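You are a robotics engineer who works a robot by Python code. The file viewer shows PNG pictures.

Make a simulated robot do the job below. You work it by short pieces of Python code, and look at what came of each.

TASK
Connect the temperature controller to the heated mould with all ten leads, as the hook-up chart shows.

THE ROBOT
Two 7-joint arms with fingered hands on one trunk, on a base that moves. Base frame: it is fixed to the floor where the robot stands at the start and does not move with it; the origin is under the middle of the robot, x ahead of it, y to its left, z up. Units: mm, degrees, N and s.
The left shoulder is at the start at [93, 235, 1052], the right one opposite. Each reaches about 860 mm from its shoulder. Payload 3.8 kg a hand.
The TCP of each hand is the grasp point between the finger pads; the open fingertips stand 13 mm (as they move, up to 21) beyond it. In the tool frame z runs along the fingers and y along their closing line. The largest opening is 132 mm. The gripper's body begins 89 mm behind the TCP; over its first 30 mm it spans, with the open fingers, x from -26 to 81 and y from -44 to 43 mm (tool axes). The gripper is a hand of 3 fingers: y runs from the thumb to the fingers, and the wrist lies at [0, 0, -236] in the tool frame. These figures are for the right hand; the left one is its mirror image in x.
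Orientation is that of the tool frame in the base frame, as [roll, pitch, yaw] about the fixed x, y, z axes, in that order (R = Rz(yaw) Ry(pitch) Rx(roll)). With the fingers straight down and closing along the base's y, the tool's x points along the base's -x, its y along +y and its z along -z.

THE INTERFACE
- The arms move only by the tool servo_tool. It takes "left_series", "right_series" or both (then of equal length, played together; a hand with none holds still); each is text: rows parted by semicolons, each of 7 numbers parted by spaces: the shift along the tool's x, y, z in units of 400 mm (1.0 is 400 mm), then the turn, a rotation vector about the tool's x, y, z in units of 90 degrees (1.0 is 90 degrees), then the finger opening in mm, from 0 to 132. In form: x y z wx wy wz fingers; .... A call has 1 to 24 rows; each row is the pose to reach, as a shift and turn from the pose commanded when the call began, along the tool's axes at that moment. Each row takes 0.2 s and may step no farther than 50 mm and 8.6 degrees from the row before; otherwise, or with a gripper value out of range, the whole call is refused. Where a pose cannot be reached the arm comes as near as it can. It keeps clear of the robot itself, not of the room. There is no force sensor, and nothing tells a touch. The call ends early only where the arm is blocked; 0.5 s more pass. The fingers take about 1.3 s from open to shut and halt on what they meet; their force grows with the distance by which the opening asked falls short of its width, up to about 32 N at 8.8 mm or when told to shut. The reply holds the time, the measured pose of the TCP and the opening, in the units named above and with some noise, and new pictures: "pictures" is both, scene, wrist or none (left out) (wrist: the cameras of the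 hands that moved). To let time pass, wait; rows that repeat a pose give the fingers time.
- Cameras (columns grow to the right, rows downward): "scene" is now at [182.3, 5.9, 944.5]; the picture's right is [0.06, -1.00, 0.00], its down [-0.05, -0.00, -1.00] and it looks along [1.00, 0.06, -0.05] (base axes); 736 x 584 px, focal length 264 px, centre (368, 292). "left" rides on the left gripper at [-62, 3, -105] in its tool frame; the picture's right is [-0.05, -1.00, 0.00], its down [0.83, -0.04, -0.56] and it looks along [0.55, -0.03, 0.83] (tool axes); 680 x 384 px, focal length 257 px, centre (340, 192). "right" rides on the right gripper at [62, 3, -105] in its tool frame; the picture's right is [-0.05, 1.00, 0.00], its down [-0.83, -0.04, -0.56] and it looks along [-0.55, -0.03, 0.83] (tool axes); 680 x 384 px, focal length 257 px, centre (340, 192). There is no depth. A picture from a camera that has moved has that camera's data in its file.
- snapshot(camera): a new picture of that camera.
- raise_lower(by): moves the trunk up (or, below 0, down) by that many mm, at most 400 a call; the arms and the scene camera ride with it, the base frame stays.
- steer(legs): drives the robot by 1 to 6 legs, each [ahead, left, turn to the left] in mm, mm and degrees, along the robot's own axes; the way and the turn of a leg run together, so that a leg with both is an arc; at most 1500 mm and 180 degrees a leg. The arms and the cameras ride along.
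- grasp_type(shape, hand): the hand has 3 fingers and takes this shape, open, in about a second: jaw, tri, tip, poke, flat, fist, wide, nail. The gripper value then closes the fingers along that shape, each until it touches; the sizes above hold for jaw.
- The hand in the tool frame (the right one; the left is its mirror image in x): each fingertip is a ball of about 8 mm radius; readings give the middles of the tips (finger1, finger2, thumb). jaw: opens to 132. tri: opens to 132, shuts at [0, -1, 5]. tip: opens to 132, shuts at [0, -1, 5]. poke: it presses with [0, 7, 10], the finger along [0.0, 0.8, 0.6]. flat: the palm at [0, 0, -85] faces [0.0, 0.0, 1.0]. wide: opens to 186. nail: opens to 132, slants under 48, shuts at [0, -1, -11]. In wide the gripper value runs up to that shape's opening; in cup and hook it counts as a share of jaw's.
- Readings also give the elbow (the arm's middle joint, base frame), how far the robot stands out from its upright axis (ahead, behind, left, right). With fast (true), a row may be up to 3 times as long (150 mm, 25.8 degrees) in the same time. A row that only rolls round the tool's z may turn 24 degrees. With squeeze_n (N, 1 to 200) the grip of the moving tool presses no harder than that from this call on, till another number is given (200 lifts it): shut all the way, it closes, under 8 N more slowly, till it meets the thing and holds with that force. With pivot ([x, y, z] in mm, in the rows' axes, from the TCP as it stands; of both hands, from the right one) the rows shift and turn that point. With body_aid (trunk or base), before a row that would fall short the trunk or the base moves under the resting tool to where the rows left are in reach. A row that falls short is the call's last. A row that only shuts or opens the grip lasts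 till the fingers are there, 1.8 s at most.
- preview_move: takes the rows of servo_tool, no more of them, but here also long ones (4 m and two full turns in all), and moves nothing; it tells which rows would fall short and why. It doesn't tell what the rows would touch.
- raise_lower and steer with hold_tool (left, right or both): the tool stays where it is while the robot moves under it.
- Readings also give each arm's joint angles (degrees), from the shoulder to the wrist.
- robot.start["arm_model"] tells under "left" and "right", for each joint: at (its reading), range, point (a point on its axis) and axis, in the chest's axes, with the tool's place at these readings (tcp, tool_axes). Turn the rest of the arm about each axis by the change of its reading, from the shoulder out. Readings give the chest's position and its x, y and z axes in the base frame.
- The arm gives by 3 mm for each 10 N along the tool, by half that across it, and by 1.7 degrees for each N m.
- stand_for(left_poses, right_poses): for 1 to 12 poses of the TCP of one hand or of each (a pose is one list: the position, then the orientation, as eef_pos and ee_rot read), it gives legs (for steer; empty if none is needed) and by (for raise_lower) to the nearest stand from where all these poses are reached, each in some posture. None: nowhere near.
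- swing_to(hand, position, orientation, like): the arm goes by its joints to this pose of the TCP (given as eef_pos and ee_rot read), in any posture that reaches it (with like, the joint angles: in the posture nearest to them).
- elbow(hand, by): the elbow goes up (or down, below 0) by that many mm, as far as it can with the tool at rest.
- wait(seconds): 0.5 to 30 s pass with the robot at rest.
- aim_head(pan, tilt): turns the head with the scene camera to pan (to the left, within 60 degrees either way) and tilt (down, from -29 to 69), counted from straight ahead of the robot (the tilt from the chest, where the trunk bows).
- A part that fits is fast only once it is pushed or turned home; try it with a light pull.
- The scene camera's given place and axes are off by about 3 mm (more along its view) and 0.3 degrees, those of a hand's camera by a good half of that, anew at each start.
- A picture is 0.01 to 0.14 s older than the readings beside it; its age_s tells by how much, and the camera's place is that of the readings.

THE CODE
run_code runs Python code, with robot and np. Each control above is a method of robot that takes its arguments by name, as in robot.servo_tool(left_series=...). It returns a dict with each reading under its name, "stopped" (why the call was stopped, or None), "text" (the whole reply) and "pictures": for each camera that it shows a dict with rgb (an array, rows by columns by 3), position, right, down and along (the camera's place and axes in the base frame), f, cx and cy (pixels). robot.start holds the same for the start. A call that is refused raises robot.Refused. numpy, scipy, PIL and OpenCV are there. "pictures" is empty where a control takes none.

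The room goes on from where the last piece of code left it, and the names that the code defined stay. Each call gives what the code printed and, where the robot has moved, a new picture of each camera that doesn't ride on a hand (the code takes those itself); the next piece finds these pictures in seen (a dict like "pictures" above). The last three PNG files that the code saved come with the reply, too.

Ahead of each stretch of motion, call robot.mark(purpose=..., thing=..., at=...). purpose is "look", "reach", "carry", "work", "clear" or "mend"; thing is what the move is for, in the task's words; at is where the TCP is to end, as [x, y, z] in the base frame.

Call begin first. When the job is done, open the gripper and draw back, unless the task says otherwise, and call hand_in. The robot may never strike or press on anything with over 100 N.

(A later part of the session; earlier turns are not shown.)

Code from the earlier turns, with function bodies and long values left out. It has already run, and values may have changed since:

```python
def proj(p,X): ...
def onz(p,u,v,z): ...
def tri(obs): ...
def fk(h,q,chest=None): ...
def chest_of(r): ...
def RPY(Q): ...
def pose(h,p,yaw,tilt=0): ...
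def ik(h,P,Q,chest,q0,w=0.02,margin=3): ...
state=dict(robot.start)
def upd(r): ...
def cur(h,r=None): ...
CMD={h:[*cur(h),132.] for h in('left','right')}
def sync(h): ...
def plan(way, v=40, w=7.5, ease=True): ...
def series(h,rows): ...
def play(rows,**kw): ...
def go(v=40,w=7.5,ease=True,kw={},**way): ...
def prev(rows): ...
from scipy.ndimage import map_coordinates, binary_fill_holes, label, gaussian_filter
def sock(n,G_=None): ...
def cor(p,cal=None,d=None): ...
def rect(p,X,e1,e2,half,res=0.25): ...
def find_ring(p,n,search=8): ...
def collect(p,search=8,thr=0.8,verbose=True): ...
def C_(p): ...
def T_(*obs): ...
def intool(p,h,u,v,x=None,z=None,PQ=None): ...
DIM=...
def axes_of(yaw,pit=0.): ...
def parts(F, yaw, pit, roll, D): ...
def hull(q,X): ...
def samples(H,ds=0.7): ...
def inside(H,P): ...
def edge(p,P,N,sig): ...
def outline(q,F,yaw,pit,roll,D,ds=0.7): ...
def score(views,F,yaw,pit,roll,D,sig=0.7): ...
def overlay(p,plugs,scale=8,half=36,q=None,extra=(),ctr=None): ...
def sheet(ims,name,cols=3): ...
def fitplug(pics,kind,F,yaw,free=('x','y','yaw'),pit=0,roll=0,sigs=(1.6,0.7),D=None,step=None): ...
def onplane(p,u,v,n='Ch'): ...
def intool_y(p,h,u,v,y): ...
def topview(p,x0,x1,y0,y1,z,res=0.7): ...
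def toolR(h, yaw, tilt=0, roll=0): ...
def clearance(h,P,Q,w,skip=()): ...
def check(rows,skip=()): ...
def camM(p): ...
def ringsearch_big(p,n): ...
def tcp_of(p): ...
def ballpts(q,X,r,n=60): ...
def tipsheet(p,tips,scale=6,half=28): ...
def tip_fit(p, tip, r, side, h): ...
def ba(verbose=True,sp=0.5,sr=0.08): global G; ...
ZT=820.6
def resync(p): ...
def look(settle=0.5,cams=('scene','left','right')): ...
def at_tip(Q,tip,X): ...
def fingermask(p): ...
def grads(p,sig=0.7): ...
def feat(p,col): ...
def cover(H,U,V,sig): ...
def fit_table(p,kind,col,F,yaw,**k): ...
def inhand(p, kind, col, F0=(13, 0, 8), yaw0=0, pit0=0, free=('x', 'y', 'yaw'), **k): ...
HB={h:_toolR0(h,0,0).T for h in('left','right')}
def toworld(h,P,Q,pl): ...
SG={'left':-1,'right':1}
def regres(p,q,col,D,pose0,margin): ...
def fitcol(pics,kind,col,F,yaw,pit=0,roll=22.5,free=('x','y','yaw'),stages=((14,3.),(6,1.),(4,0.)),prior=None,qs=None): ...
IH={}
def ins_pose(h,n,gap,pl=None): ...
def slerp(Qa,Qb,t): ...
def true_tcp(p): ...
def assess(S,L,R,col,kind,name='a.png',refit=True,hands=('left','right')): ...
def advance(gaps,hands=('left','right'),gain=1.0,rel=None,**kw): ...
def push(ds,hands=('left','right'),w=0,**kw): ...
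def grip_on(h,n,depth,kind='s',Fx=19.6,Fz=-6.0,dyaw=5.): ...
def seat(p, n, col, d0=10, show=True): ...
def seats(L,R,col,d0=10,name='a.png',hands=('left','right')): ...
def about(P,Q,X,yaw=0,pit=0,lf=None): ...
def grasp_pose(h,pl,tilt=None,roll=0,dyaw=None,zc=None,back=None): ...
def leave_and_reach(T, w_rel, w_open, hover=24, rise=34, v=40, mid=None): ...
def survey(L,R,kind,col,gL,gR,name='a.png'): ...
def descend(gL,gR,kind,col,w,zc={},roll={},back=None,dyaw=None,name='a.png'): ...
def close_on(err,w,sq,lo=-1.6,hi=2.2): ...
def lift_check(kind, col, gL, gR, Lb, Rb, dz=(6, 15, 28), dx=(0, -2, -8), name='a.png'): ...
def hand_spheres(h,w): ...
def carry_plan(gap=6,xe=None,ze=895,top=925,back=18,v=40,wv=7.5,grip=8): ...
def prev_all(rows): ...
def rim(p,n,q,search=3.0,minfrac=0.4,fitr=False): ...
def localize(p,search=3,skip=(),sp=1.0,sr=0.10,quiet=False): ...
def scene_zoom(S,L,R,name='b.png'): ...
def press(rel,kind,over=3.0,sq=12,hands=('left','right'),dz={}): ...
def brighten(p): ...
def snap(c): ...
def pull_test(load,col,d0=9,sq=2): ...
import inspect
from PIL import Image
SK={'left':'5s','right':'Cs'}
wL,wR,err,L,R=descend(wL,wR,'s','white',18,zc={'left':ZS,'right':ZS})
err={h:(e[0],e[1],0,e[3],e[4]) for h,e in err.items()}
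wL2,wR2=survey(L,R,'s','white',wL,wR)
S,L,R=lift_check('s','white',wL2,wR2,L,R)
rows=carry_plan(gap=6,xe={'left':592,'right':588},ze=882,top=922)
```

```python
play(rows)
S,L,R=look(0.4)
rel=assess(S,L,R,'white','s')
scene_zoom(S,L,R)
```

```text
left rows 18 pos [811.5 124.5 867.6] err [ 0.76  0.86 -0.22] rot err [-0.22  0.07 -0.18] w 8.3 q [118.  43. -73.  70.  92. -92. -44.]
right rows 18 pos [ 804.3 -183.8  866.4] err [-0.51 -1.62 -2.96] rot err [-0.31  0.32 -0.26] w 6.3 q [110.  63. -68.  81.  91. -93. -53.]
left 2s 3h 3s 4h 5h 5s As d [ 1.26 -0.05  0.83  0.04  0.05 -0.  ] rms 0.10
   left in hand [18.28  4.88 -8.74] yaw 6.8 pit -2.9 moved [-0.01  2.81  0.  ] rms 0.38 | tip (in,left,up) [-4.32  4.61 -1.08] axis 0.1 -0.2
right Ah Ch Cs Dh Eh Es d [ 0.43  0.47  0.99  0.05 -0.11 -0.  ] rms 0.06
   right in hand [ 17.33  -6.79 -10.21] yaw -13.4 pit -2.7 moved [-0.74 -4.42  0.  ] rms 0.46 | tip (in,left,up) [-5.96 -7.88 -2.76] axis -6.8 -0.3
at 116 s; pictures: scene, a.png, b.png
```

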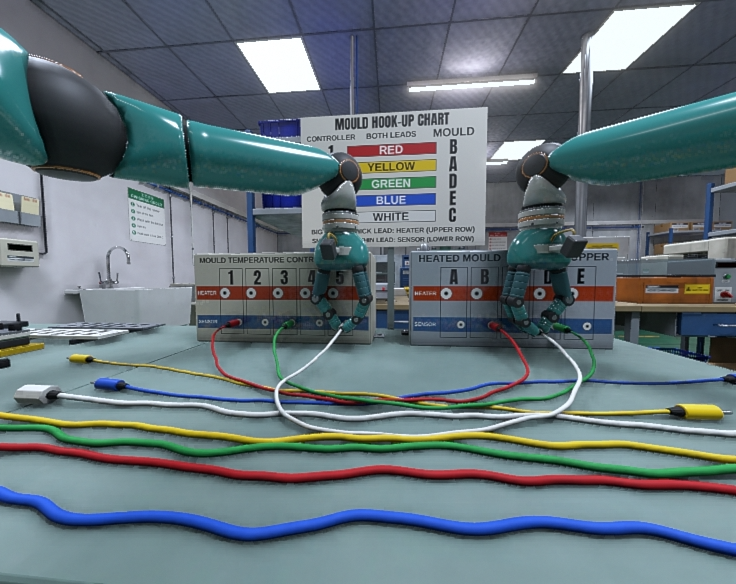

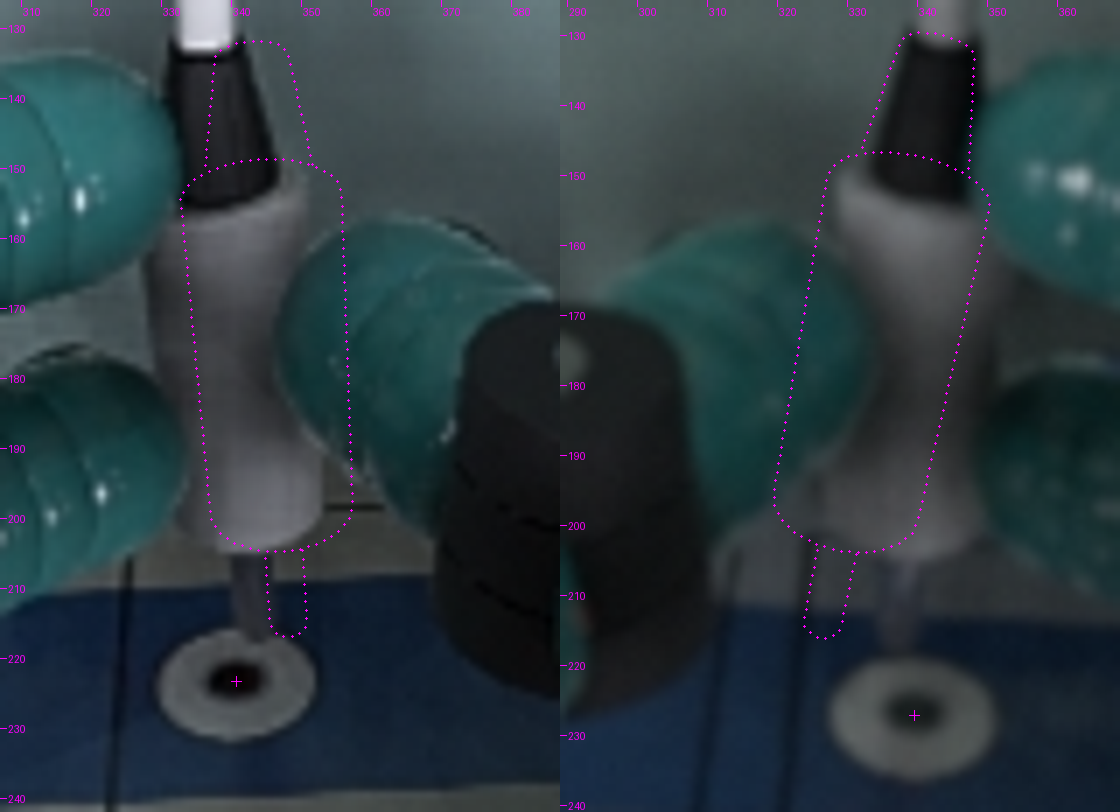

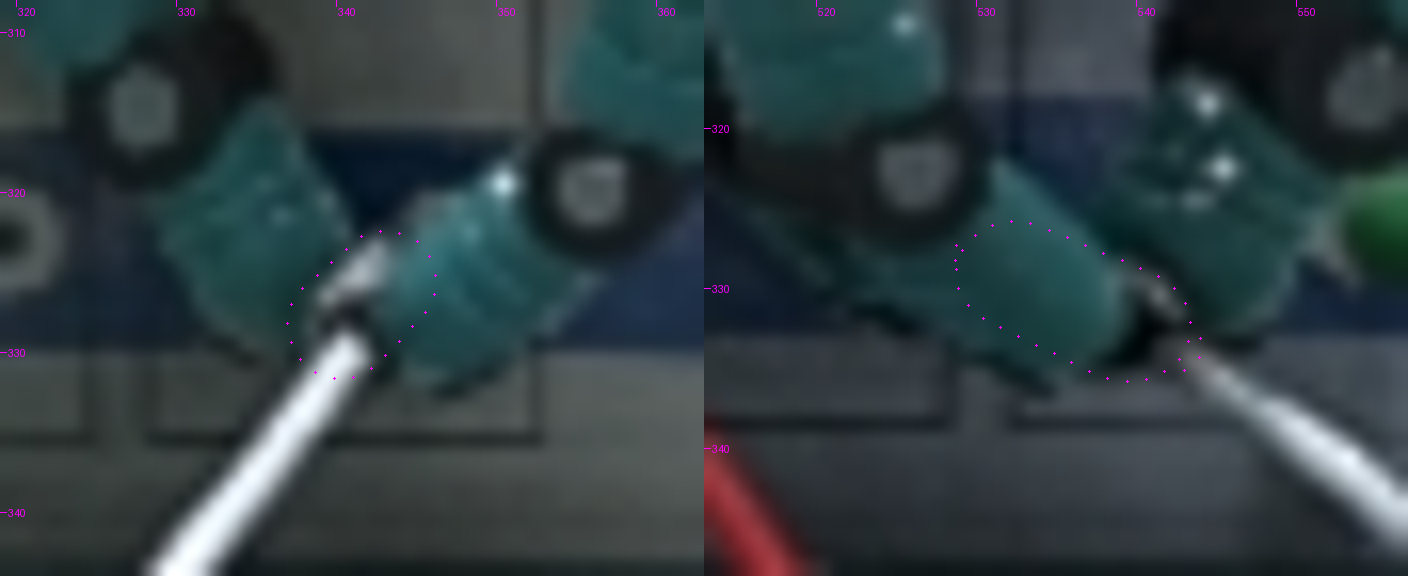

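```python
IH['left']=(np.array([18.29,2.08,-8.74]),6.6,-2.9,22.5,DIM['s'])
IH['right']=(np.array([18.3,-2.38,-10.0]),-6.8,-2.7,22.5,DIM['s'])
rel=assess(S,L,R,'white','s',refit=False)
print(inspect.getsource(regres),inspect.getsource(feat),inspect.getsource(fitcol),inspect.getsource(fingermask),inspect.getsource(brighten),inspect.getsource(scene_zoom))
scene_zoom(S,L,R)
```

```text
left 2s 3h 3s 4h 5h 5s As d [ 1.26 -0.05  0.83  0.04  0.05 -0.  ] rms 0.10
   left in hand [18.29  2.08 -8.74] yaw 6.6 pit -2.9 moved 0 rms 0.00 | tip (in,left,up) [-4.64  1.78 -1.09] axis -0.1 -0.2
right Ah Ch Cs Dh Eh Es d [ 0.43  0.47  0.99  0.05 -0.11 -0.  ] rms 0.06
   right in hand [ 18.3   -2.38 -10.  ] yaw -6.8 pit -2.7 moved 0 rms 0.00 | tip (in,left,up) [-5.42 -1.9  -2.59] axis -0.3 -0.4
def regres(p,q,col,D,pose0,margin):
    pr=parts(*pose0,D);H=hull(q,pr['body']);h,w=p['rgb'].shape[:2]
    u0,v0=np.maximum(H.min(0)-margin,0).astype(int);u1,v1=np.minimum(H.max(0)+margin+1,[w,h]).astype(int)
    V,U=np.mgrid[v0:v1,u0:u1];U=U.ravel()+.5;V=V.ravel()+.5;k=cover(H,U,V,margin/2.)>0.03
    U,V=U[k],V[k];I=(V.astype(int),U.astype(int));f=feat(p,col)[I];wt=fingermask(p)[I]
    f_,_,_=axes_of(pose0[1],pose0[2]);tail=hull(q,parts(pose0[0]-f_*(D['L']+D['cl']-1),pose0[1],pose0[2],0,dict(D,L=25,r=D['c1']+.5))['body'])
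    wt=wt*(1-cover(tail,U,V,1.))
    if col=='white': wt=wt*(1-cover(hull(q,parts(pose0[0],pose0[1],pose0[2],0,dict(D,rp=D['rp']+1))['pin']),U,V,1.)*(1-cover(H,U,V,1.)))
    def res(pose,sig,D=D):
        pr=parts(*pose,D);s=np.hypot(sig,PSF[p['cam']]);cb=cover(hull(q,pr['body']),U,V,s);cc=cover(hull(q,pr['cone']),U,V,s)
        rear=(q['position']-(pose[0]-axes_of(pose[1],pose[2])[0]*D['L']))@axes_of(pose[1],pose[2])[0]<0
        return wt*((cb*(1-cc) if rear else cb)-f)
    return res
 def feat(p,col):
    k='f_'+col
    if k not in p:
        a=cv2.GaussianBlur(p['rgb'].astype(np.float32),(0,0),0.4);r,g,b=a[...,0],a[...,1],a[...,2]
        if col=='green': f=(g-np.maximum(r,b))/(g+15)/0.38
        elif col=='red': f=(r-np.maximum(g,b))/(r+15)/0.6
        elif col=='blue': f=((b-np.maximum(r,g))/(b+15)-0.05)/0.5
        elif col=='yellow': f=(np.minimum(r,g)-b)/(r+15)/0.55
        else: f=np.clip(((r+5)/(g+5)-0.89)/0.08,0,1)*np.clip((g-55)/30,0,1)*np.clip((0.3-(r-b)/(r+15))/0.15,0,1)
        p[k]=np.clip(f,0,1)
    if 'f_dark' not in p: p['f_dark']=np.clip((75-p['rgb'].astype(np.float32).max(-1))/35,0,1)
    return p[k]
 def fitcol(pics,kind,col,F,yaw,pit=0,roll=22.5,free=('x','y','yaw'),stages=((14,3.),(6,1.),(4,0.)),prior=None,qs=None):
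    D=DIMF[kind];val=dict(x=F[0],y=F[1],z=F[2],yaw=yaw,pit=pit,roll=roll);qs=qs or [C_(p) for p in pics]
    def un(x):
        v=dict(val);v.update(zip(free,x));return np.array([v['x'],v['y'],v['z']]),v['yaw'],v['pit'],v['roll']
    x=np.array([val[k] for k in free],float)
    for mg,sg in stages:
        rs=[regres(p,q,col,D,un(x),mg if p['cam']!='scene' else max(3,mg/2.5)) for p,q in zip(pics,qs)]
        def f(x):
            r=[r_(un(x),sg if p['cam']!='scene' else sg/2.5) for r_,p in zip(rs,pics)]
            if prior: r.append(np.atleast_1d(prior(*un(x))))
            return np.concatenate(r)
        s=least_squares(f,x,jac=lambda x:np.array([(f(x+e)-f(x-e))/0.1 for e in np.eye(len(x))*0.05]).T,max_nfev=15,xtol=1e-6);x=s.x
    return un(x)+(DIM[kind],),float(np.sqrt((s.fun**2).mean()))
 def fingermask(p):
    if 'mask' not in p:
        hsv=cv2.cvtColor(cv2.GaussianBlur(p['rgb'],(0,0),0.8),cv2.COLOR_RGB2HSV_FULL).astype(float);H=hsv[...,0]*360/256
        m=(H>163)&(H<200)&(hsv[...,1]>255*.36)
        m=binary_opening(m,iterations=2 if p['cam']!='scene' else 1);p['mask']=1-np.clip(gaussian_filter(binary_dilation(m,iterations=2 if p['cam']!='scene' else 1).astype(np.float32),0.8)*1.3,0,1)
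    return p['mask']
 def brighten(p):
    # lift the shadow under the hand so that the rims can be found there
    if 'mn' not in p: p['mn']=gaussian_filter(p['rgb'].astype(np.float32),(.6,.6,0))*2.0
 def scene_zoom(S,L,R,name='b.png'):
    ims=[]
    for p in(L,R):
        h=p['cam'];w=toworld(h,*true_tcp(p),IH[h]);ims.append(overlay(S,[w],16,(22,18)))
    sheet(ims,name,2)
at 116 s; pictures: a.png, b.png
```

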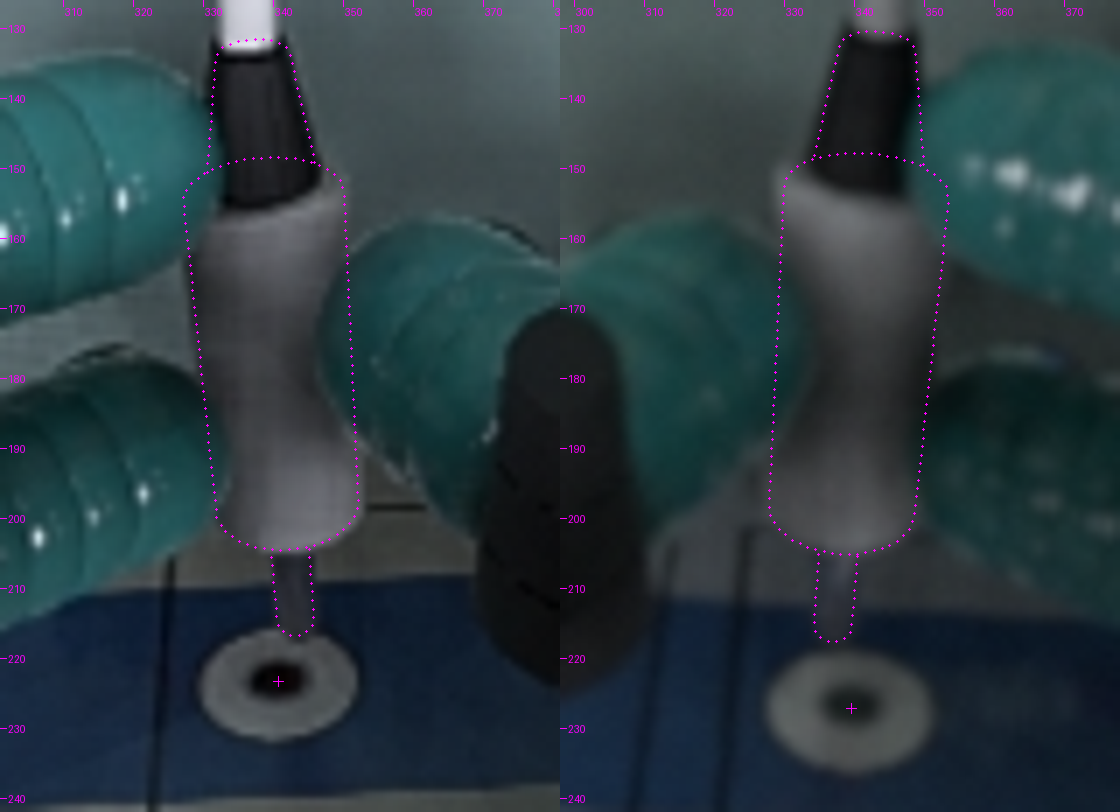

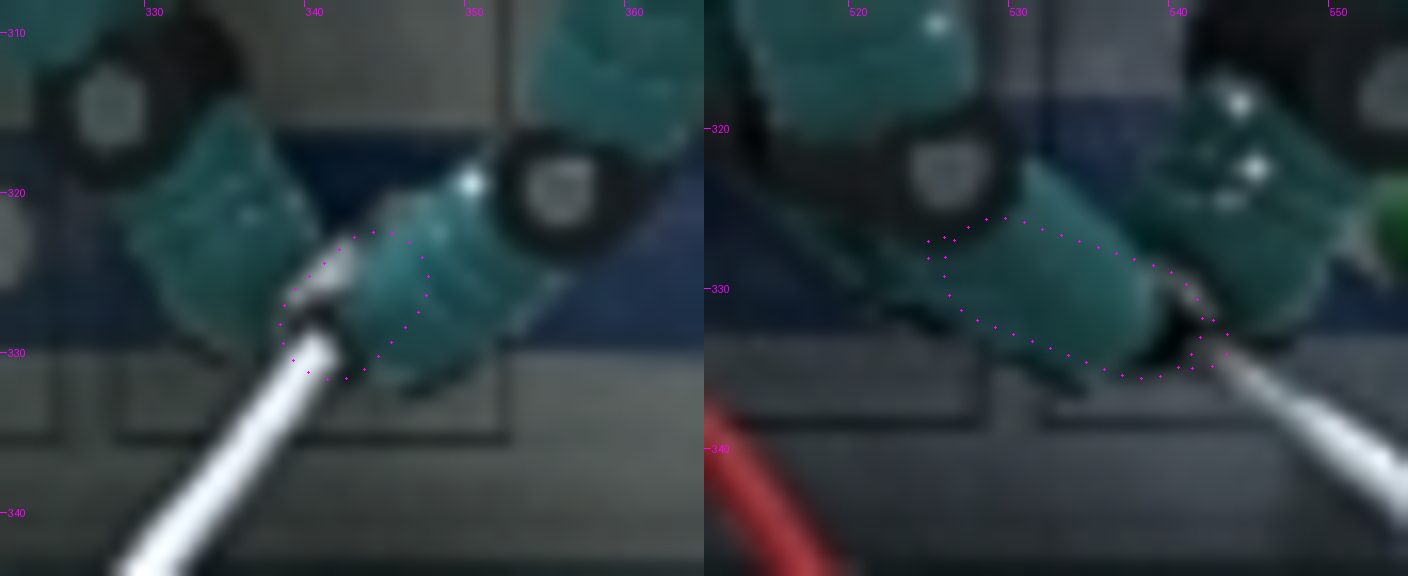

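```python
robot.mark(purpose='work',thing='white sensor plugs into sensor sockets 5 and C',at=[float(x) for x in ins_pose('right','Cs',-9.2)[0]])
advance([3.2,1.3,-1,-4],gain=0.9,rel=rel)
S,L,R=look(0.2)
rel=assess(S,L,R,'white','s',refit=False)
```

```text
left rows 4 pos [821.8 122.9 868.7] err [ 1.07 -0.69  1.  ] rot err [-0.08  0.4  -0.11] w 8.3 q [118.  41. -73.  67.  91. -92. -46.]
right rows 4 pos [ 813.3 -182.2  869.5] err [-1.28  0.39  0.63] rot err [ 0.13 -0.11  0.29] w 6.3 q [110.  62. -68.  78.  91. -93. -55.]
left 2s 3s 4h 5h 5s d [ 1.37 -0.4   0.82  0.   -0.    0.07] rms 0.06
   left in hand [18.29  2.08 -8.74] yaw 6.6 pit -2.9 moved 0 rms 0.00 | tip (in,left,up) [3.37 0.21 0.3 ] axis -0.1 -0.3
right Ah Ch Cs Dh Eh Es d [ 1.53  0.92  0.81  0.06 -0.14  0.03] rms 0.08
   right in hand [ 18.3   -2.38 -10.  ] yaw -6.8 pit -2.7 moved 0 rms 0.00 | tip (in,left,up) [3.69 0.25 1.13] axis 0.3 0.0
at 117 s; pictures: scene, a.png
```

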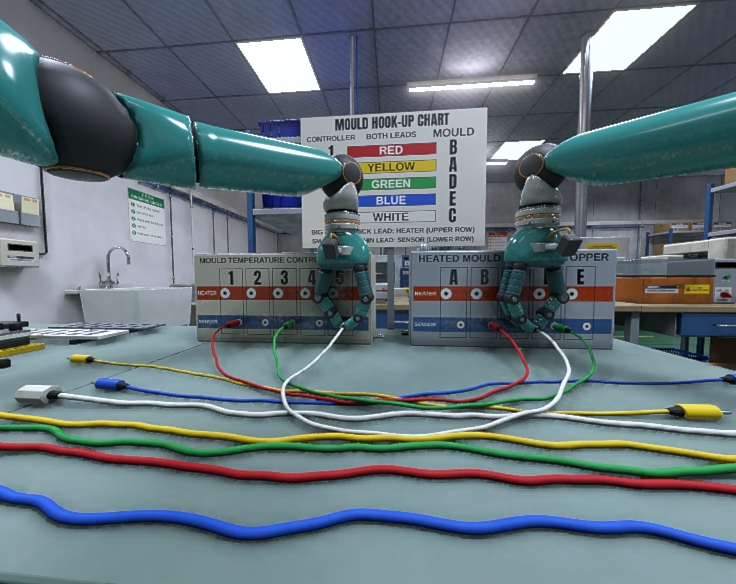

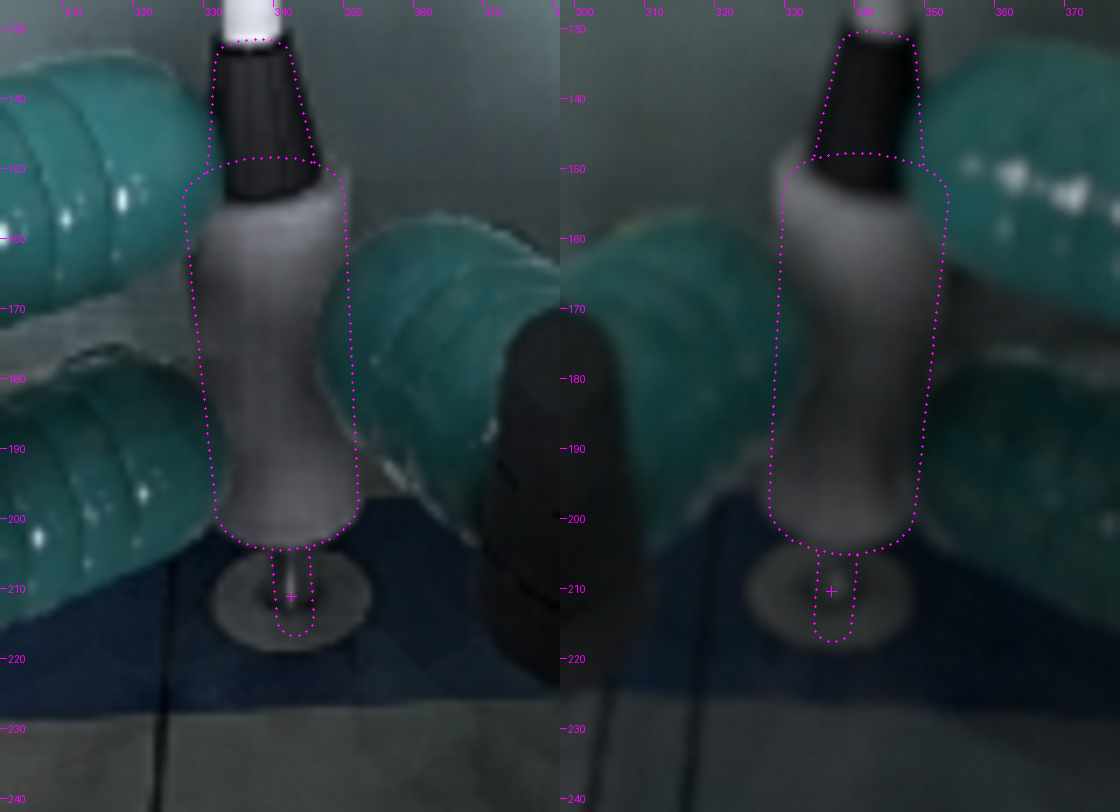

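```python
aim=press(rel,'s',over=3.0,sq=12)
S,L,R=look(0.2)
rel=assess(S,L,R,'white','s',refit=False)
print({h:(aim[h]-CMD[h][0])@sock(SK[h])[1] for h in aim})
```

```text
left rows 4 pos [825.3 122.8 868.5] err [-3.68 -0.62  0.38] rot err [0.12 0.15 0.  ] w 8.2 q [119.  40. -73.  64.  91. -92. -48.]
right rows 4 pos [ 819.3 -182.1  870.6] err [-3.48  0.53  1.03] rot err [-0.03  0.11  0.01] w 5.9 q [110.  61. -68.  76.  91. -94. -56.]
left 2s 3s 4h 4s 5h 5s d [ 1.   -0.43 -0.53 -0.   -0.02  0.03] rms 0.08
   left in hand [18.29  2.08 -8.74] yaw 6.6 pit -2.9 moved 0 rms 0.00 | tip (in,left,up) [ 9.21 -0.52  0.46] axis -0.1 -0.5
right Ah As Ch Cs Dh Eh Es d [-0.14 -1.32  0.45  0.03 -0.05 -0.06] rms 0.14
   right in hand [ 18.3   -2.38 -10.  ] yaw -6.8 pit -2.7 moved 0 rms 0.00 | tip (in,left,up) [9.06 0.33 0.81] axis 0.2 -0.1
{'left': np.float64(2.966912380399732), 'right': np.float64(3.115630651928227)}
at 118 s; pictures: scene, a.png
```

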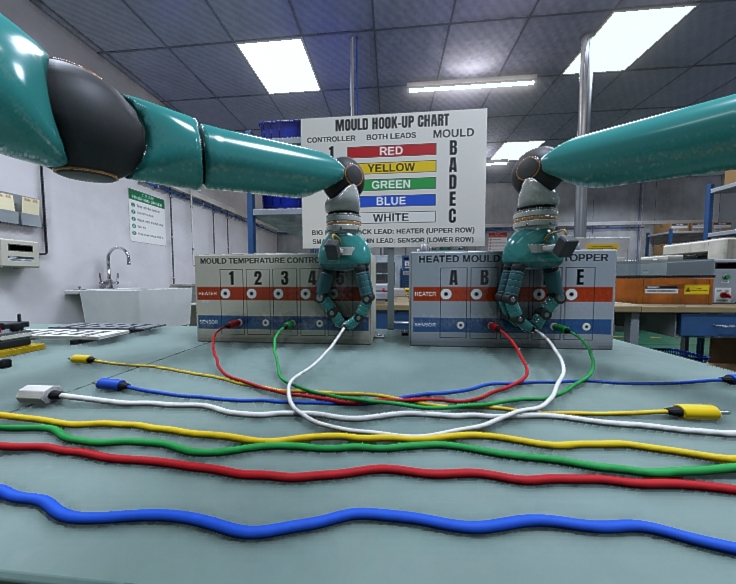

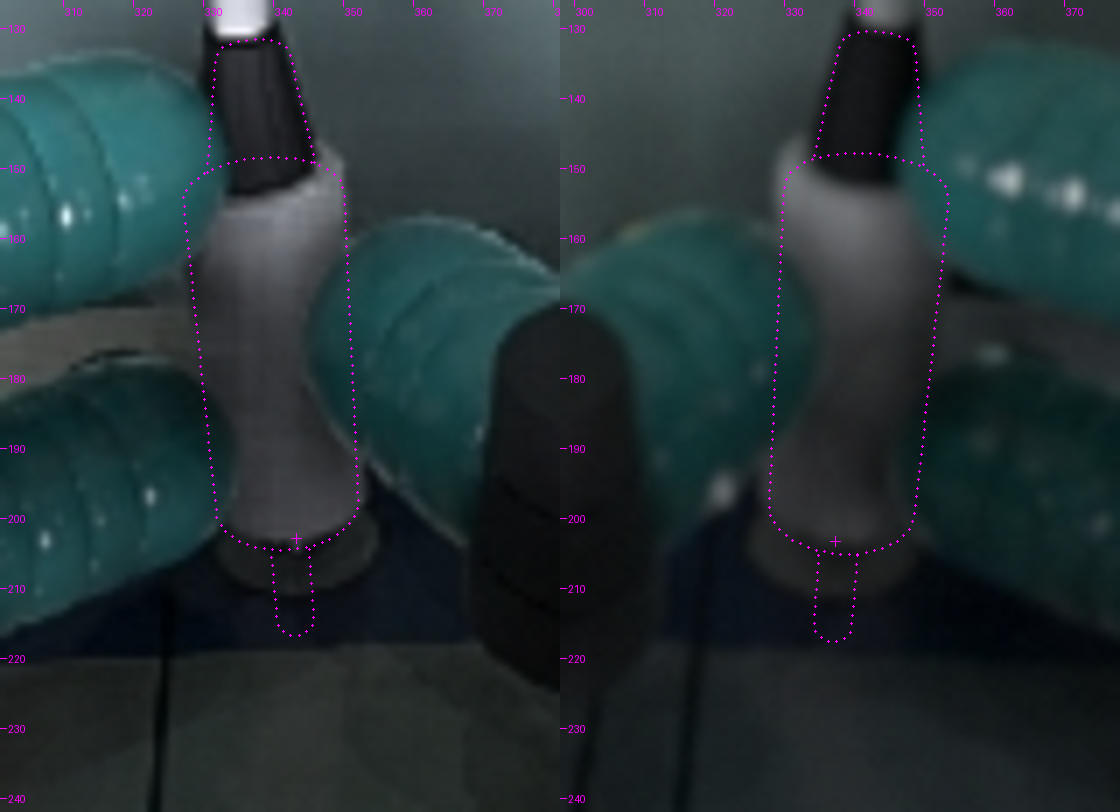

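```python
def pull2(load,col,sq=2,d=3.2):
    robot.mark(purpose='work',thing=col+' lead: light pull on both plugs',at=[float(x) for x in CMD['right'][0]-[3,0,0]])
    for h in load: CMD[h][0]=CMD[h][0]+sock(SK[h])[1]*load[h]
    push([{h:-max(load[h]-0.8,0) for h in load}],squeeze_n=sq)
    push([-d/2,-d])
    return look(0.1)
S,L,R=pull2({'left':3.0,'right':3.1},'white sensor')
rel=assess(S,L,R,'white','s',refit=False)
```

```text
left rows 1 pos [825.1 122.6 868.6] err [-1.7  -0.26  0.04] rot err [ 0.04 -0.22 -0.07] w 7.3 q [119.  40. -73.  65.  91. -92. -47.]
right rows 1 pos [ 819.1 -182.4  870.5] err [-1.37 -0.07  0.49] rot err [ 0.14 -0.13  0.04] w 5.1 q [110.  61. -68.  76.  90. -93. -56.]
left rows 2 pos [823.8 123.1 868.8] err [0.2  0.17 0.24] rot err [-0.1  -0.51  0.02] w 7.4 q [118.  41. -73.  66.  91. -92. -47.]
right rows 2 pos [ 817.4 -181.6  869.9] err [ 0.13  0.66 -0.11] rot err [ 0.16 -0.33  0.04] w 6.2 q [110.  62. -68.  77.  90. -93. -55.]
left 2s 3s 4h 5h 5s d [ 1.72 -1.33 -0.58  0.02  0.03 -0.01] rms 0.05
   left in hand [18.29  2.08 -8.74] yaw 6.6 pit -2.9 moved 0 rms 0.00 | tip (in,left,up) [ 7.95 -0.23  0.94] axis -0.1 -0.1
right Ah Ch Cs Dh Eh Es d [ 0.27 -0.33  0.91  0.04 -0.15 -0.01] rms 0.13
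   right in hand [ 18.3   -2.38 -10.  ] yaw -6.8 pit -2.7 moved 0 rms 0.00 | tip (in,left,up) [8.26 0.38 0.21] axis 0.2 0.2
at 120 s; pictures: scene, a.png
```

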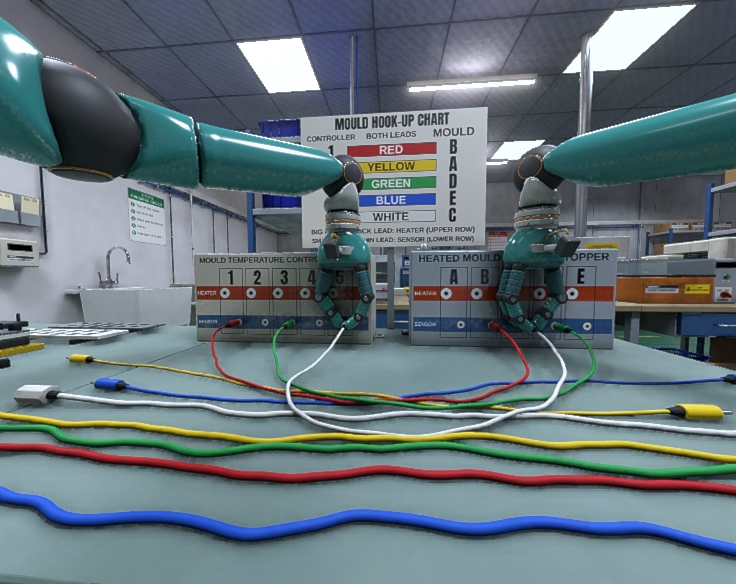

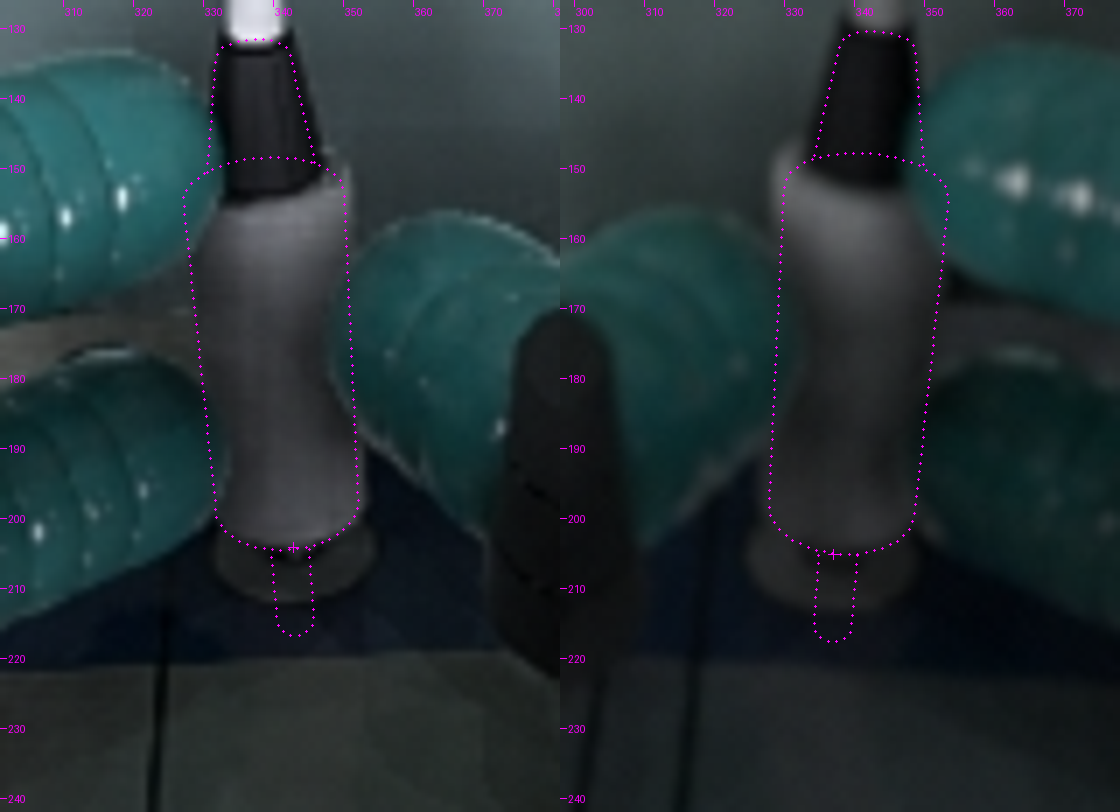

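```python
print({h:CMD[h][0] for h in SG})
robot.mark(purpose='clear',thing='white sensor plugs: let go',at=[float(x) for x in CMD['right'][0]])
push([0],w=19,squeeze_n=200)
S,L,R=look(0.2)
def shade_white(p):
    a=gaussian_filter(p['rgb'].astype(np.float32),(.6,.6,0));r,g,b=a[...,0],a[...,1],a[...,2]
    return a
ims=[]
for p in (L,R):
    a=p['rgb'][115:230,300:380].astype(float);ims.append(np.clip((a/255)**0.6*330,0,255).astype(np.uint8))
Image.fromarray(np.concatenate(ims,1)).resize((1280,920),Image.BICUBIC).save('b.png')
for p in (L,R):
    print(p['cam'],[tuple(int(x) for x in p['rgb'][v-1:v+2,u-1:u+2].mean((0,1))) for u,v in ((340,165),(340,185),(340,198),(341,209),(341,215),(322,160),(360,150),(325,205))])
```

```text
{'left': array([824.7 , 123.19, 868.82]), 'right': array([ 818.81, -182.24,  869.23])}
left rows 1 pos [823.5 123.5 868.6] err [-1.2   0.31 -0.22] rot err [-0.02 -0.02 -0.02] w 19.1 q [118.  41. -73.  66.  91. -92. -47.]
right rows 1 pos [ 817.1 -181.8  869.4] err [-1.71  0.44  0.17] rot err [0.08 0.   0.07] w 17.8 q [110.  62. -68.  77.  90. -93. -55.]
left [(96, 98, 103), (68, 69, 72), (78, 79, 83), (33, 37, 38), (21, 26, 36), (37, 45, 47), (52, 61, 63), (10, 17, 25)]
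right [(94, 98, 100), (58, 61, 63), (68, 71, 73), (40, 41, 42), (30, 35, 40), (42, 51, 51), (36, 67, 67), (38, 43, 46)]
at 121 s; pictures: scene, b.png
```

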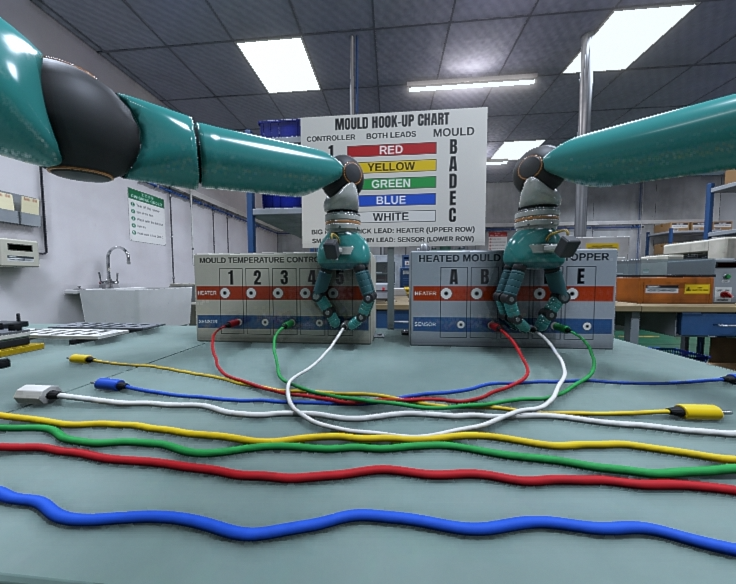

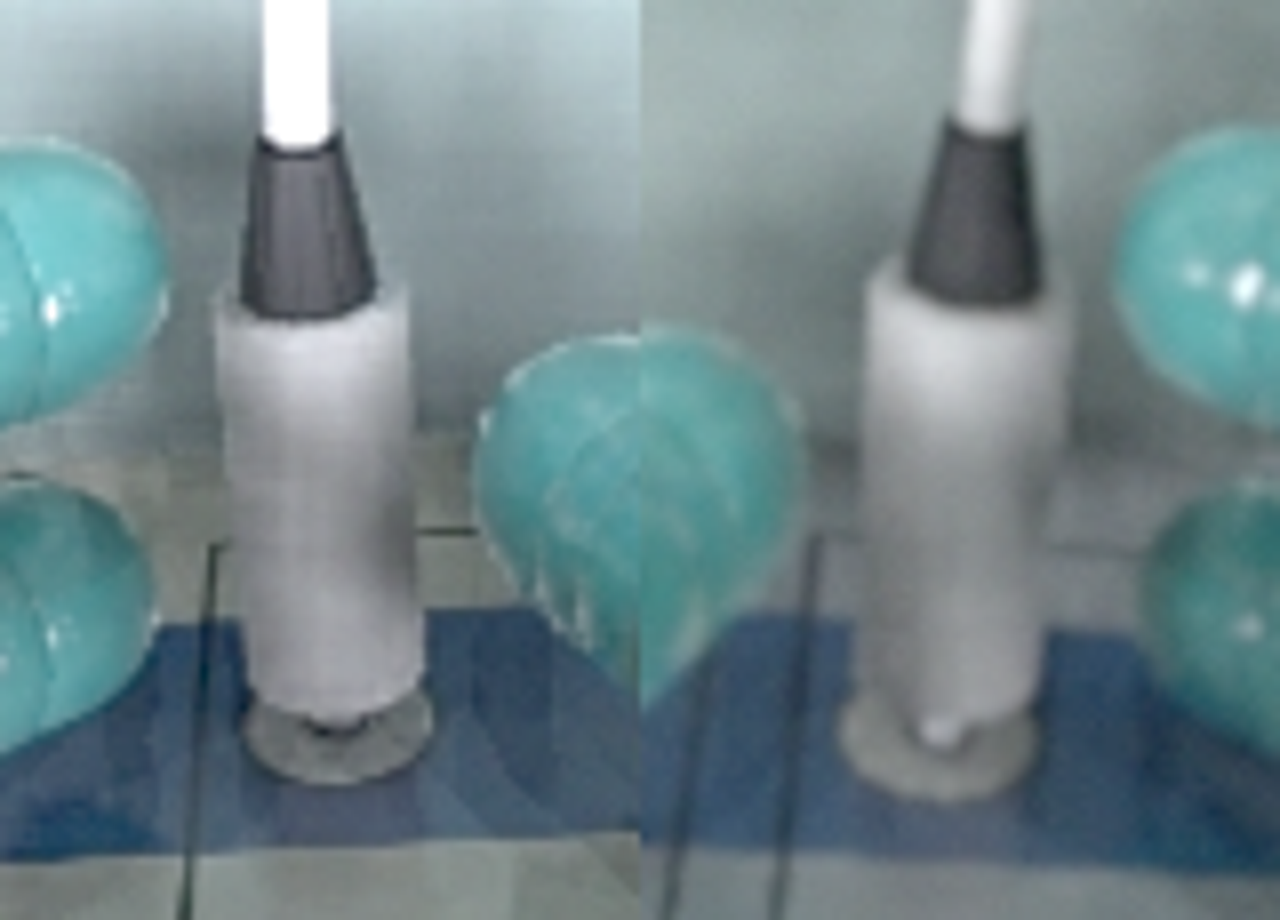

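```python
from scipy.ndimage import map_coordinates
def seat_edges(p,n,d0=8.5,pitw=0.3):
    # depth from the brightness edges: the front rim of the body and the dark strain-relief cone
    kind=n[1];X,nr,lf=sock(n);q=C_(p);D=DIM[kind];ys=np.degrees(np.arctan2(nr[1],nr[0]))
    lum=gaussian_filter(np.log(p['rgb'].astype(np.float32).mean(-1)+8),0.7)
    def pose(x): return X-axes_of(ys+x[1],x[2])[0]*(D['pin']-x[0]),ys+x[1],x[2]
    def sc(x,split=False):
        F,yw,pt=pose(x);f,l,u=axes_of(yw,pt);o=[]
        def e(Pa,dv): 
            a=proj(q,Pa);b=proj(q,Pa+dv);d=(b-a);d/=np.linalg.norm(d,axis=-1,keepdims=True)
            g=lambda z:map_coordinates(lum,[z[:,1]-.5,z[:,0]-.5],order=1)
            return (g(a-d*1.0)-g(a+d*1.0)).mean()
        th=np.radians(np.r_[-65:-24:5,25:66:5])[:,None];ci=lambda r,th:r*(np.cos(th)*u+np.sin(th)*l)
        o.append(e(F+ci(D['r'],th),f))
        th=np.radians(np.r_[-60:61:10])[:,None]
        o.append(e(F-f*D['L']+ci(D['c0'],th),-f))
        o.append(e(F-f*(D['L']+D['cl'])+ci(D['c1']*.8,th),f))
        t=np.linspace(.1,.8,8)[:,None]
        for s in(1,-1): o.append(e(F-f*(D['L']+D['cl']*t)+s*l*(D['c0']+(D['c1']-D['c0'])*t),-s*l))
        return o if split else o[0]*2+sum(o[1:])
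    best=max(([d,y,t] for d in np.arange(4,11.1,.25) for y in(-3,-1.5,0,1.5,3) for t in np.arange(-4,6.1,1)),key=lambda x:sc(x))
    from scipy.optimize import minimize
    r=minimize(lambda x:-sc(x),best,method='Nelder-Mead',options=dict(initial_simplex=np.array(best)+np.r_[np.zeros((1,3)),np.diag([.3,.7,.7])]));x=r.x
    return x,pose(x)+(22.5,D),np.round(sc(x,True),2)
def seats_w(L,R,name='a.png',hands=('left','right')):
    ims=[];out={}
    for p in(L,R):
        h=p['cam']
        if h not in hands: continue
        localize(p,skip=(SK[h],));x,w,s=seat_edges(p,SK[h]);P,Q=true_tcp(p);W=Q@HB[h];CMD[h][0],CMD[h][1]=P,Q;out[h]=x[0]
        print('  ',h,SK[h],'depth %.1f, yaw %.1f, pitch %.1f'%tuple(x),'F in hand',W.T@(w[0]-P),s)
        pb=dict(p,rgb=np.clip((p['rgb']/255.)**0.6*320,0,255).astype(np.uint8))
        ims.append(overlay(pb,[w],7,(40,58),extra=[proj(C_(p),sock(SK[h])[0])],ctr=proj(C_(p),w[0])-[0,18]))
    sheet(ims,name,2);return out
d=seats_w(L,R)
for p,n,c in((L,'3s','green'),(R,'Bs','red'),(R,'Ds','green')):
    print(n,seat(p,n,c,9)[0],seat_edges(p,n)[0],proj(C_(p),sock(n)[0]))
Image.fromarray(np.concatenate([L['rgb'],R['rgb']],0)).resize((1020,1152),Image.LANCZOS).save('b.png')
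```

```text
left 2s 3s 4h 5h 5s d [ 1.77 -1.26 -0.65  0.02  0.03 -0.01] rms 0.07
   left 5s depth 9.2, yaw -0.1, pitch 7.4 F in hand [ 19.9    2.18 -10.08] [0.4  0.95 1.2  0.55 0.27]
right Ah Ch Cs Dh Eh Es d [ 0.26 -0.37  0.9   0.06 -0.15 -0.02] rms 0.12
   right Cs depth 9.0, yaw 0.0, pitch 9.5 F in hand [ 19.43  -2.6  -10.34] [0.12 0.71 0.83 0.79 0.42]
3s [8.66 0.34 0.77] [ 9.62 -3.91  9.08] [534.26 195.48]
Bs [ 8.93 -3.6  -0.  ] [ 6.89 -0.36 -1.07] [431.87 211.66]
Ds [8.26 0.79 0.94] [ 5.37 -2.32 -4.37] [240.41 201.12]
at 121 s; pictures: a.png, b.png
```

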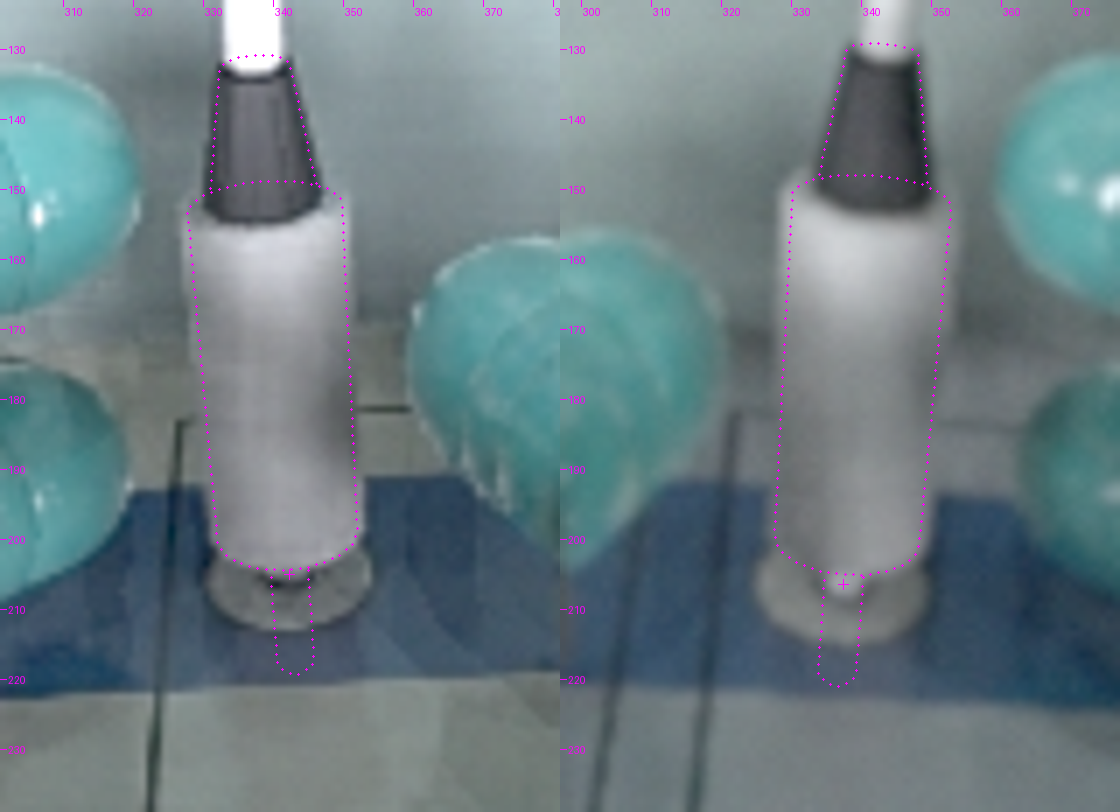

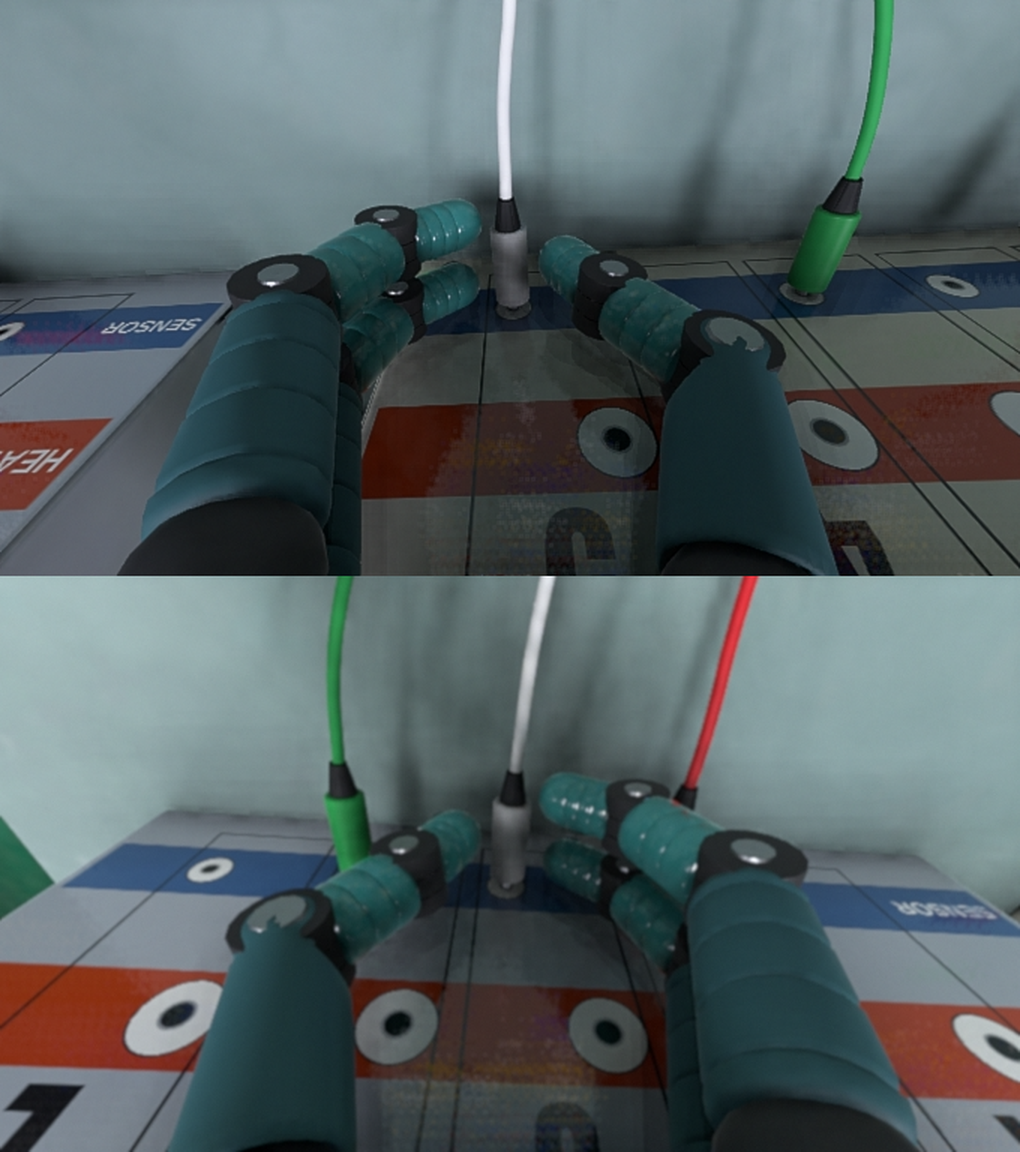

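```python
def edge_prof(p,n,pit=0.5,yaw=0):
    kind=n[1];X,nr,lf=sock(n);q=C_(p);D=DIM[kind];ys=np.degrees(np.arctan2(nr[1],nr[0]))
    lum=gaussian_filter(np.log(p['rgb'].astype(np.float32)+8),(0.6,0.6,0));f,l,u=axes_of(ys+yaw,pit);ds=np.arange(3,13,.1);o=[]
    for d in ds:
        F=X-f*(D['pin']-d)
        def e(Pa,dv):
            a=proj(q,Pa);b=proj(q,Pa+dv);dd=(b-a);dd/=np.linalg.norm(dd,axis=-1,keepdims=True)
            g=lambda z:np.array([map_coordinates(lum[...,c],[z[:,1]-.5,z[:,0]-.5],order=1) for c in range(3)])
            return np.linalg.norm((g(a-dd*.9)-g(a+dd*.9)).mean(1))
        ci=lambda r,th:r*(np.cos(th)*u+np.sin(th)*l)
        v=q['position']-F;t0=np.arctan2(v@l,v@u)
        th=t0+np.radians(np.r_[-55:-24:5,25:56:5])[:,None];th2=t0+np.radians(np.r_[-40:41:10])[:,None]
        o.append([e(F+ci(D['r'],th),f),e(F-f*D['L']+ci(D['c0'],th2),f),e(F-f*(D['L']+D['cl'])+ci(1.6,th2),f)])
    o=np.array(o);return np.round(ds[o.argmax(0)],1),np.round(o.max(0),2)
for p,n in((L,'5s'),(R,'Cs'),(L,'3s'),(R,'Ds'),(R,'Bs')): print(n,edge_prof(p,n))
ims=[]
for p,n in((L,'5s'),(L,'3s'),(R,'Cs')):
    X,nr,lf=sock(n);pb=dict(p,rgb=np.clip((p['rgb']/255.)**0.6*320,0,255).astype(np.uint8))
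    for d in (8.7,):
        w=(X-nr*(13-d),np.degrees(np.arctan2(nr[1],nr[0])),0.5,22.5,DIM['s'])
        ims.append(overlay(pb,[w],7,(34,52),extra=[proj(C_(p),X)],ctr=proj(C_(p),w[0]-nr*14)))
sheet(ims,'a.png',3)
```

```text
5s (array([8.5, 7. , 7.3]), array([0.79, 1.68, 2.23], dtype=float32))
Cs (array([8. , 6. , 6.7]), array([0.21, 1.27, 1.46], dtype=float32))
3s (array([8.6, 7.8, 7.6]), array([0.49, 0.97, 1.39], dtype=float32))
Ds (array([4. , 7.3, 7.5]), array([0.14, 0.65, 0.83], dtype=float32))
Bs (array([ 4.9,  3. , 12.9]), array([0.2 , 0.22, 1.21], dtype=float32))
at 121 s; pictures: a.png
```

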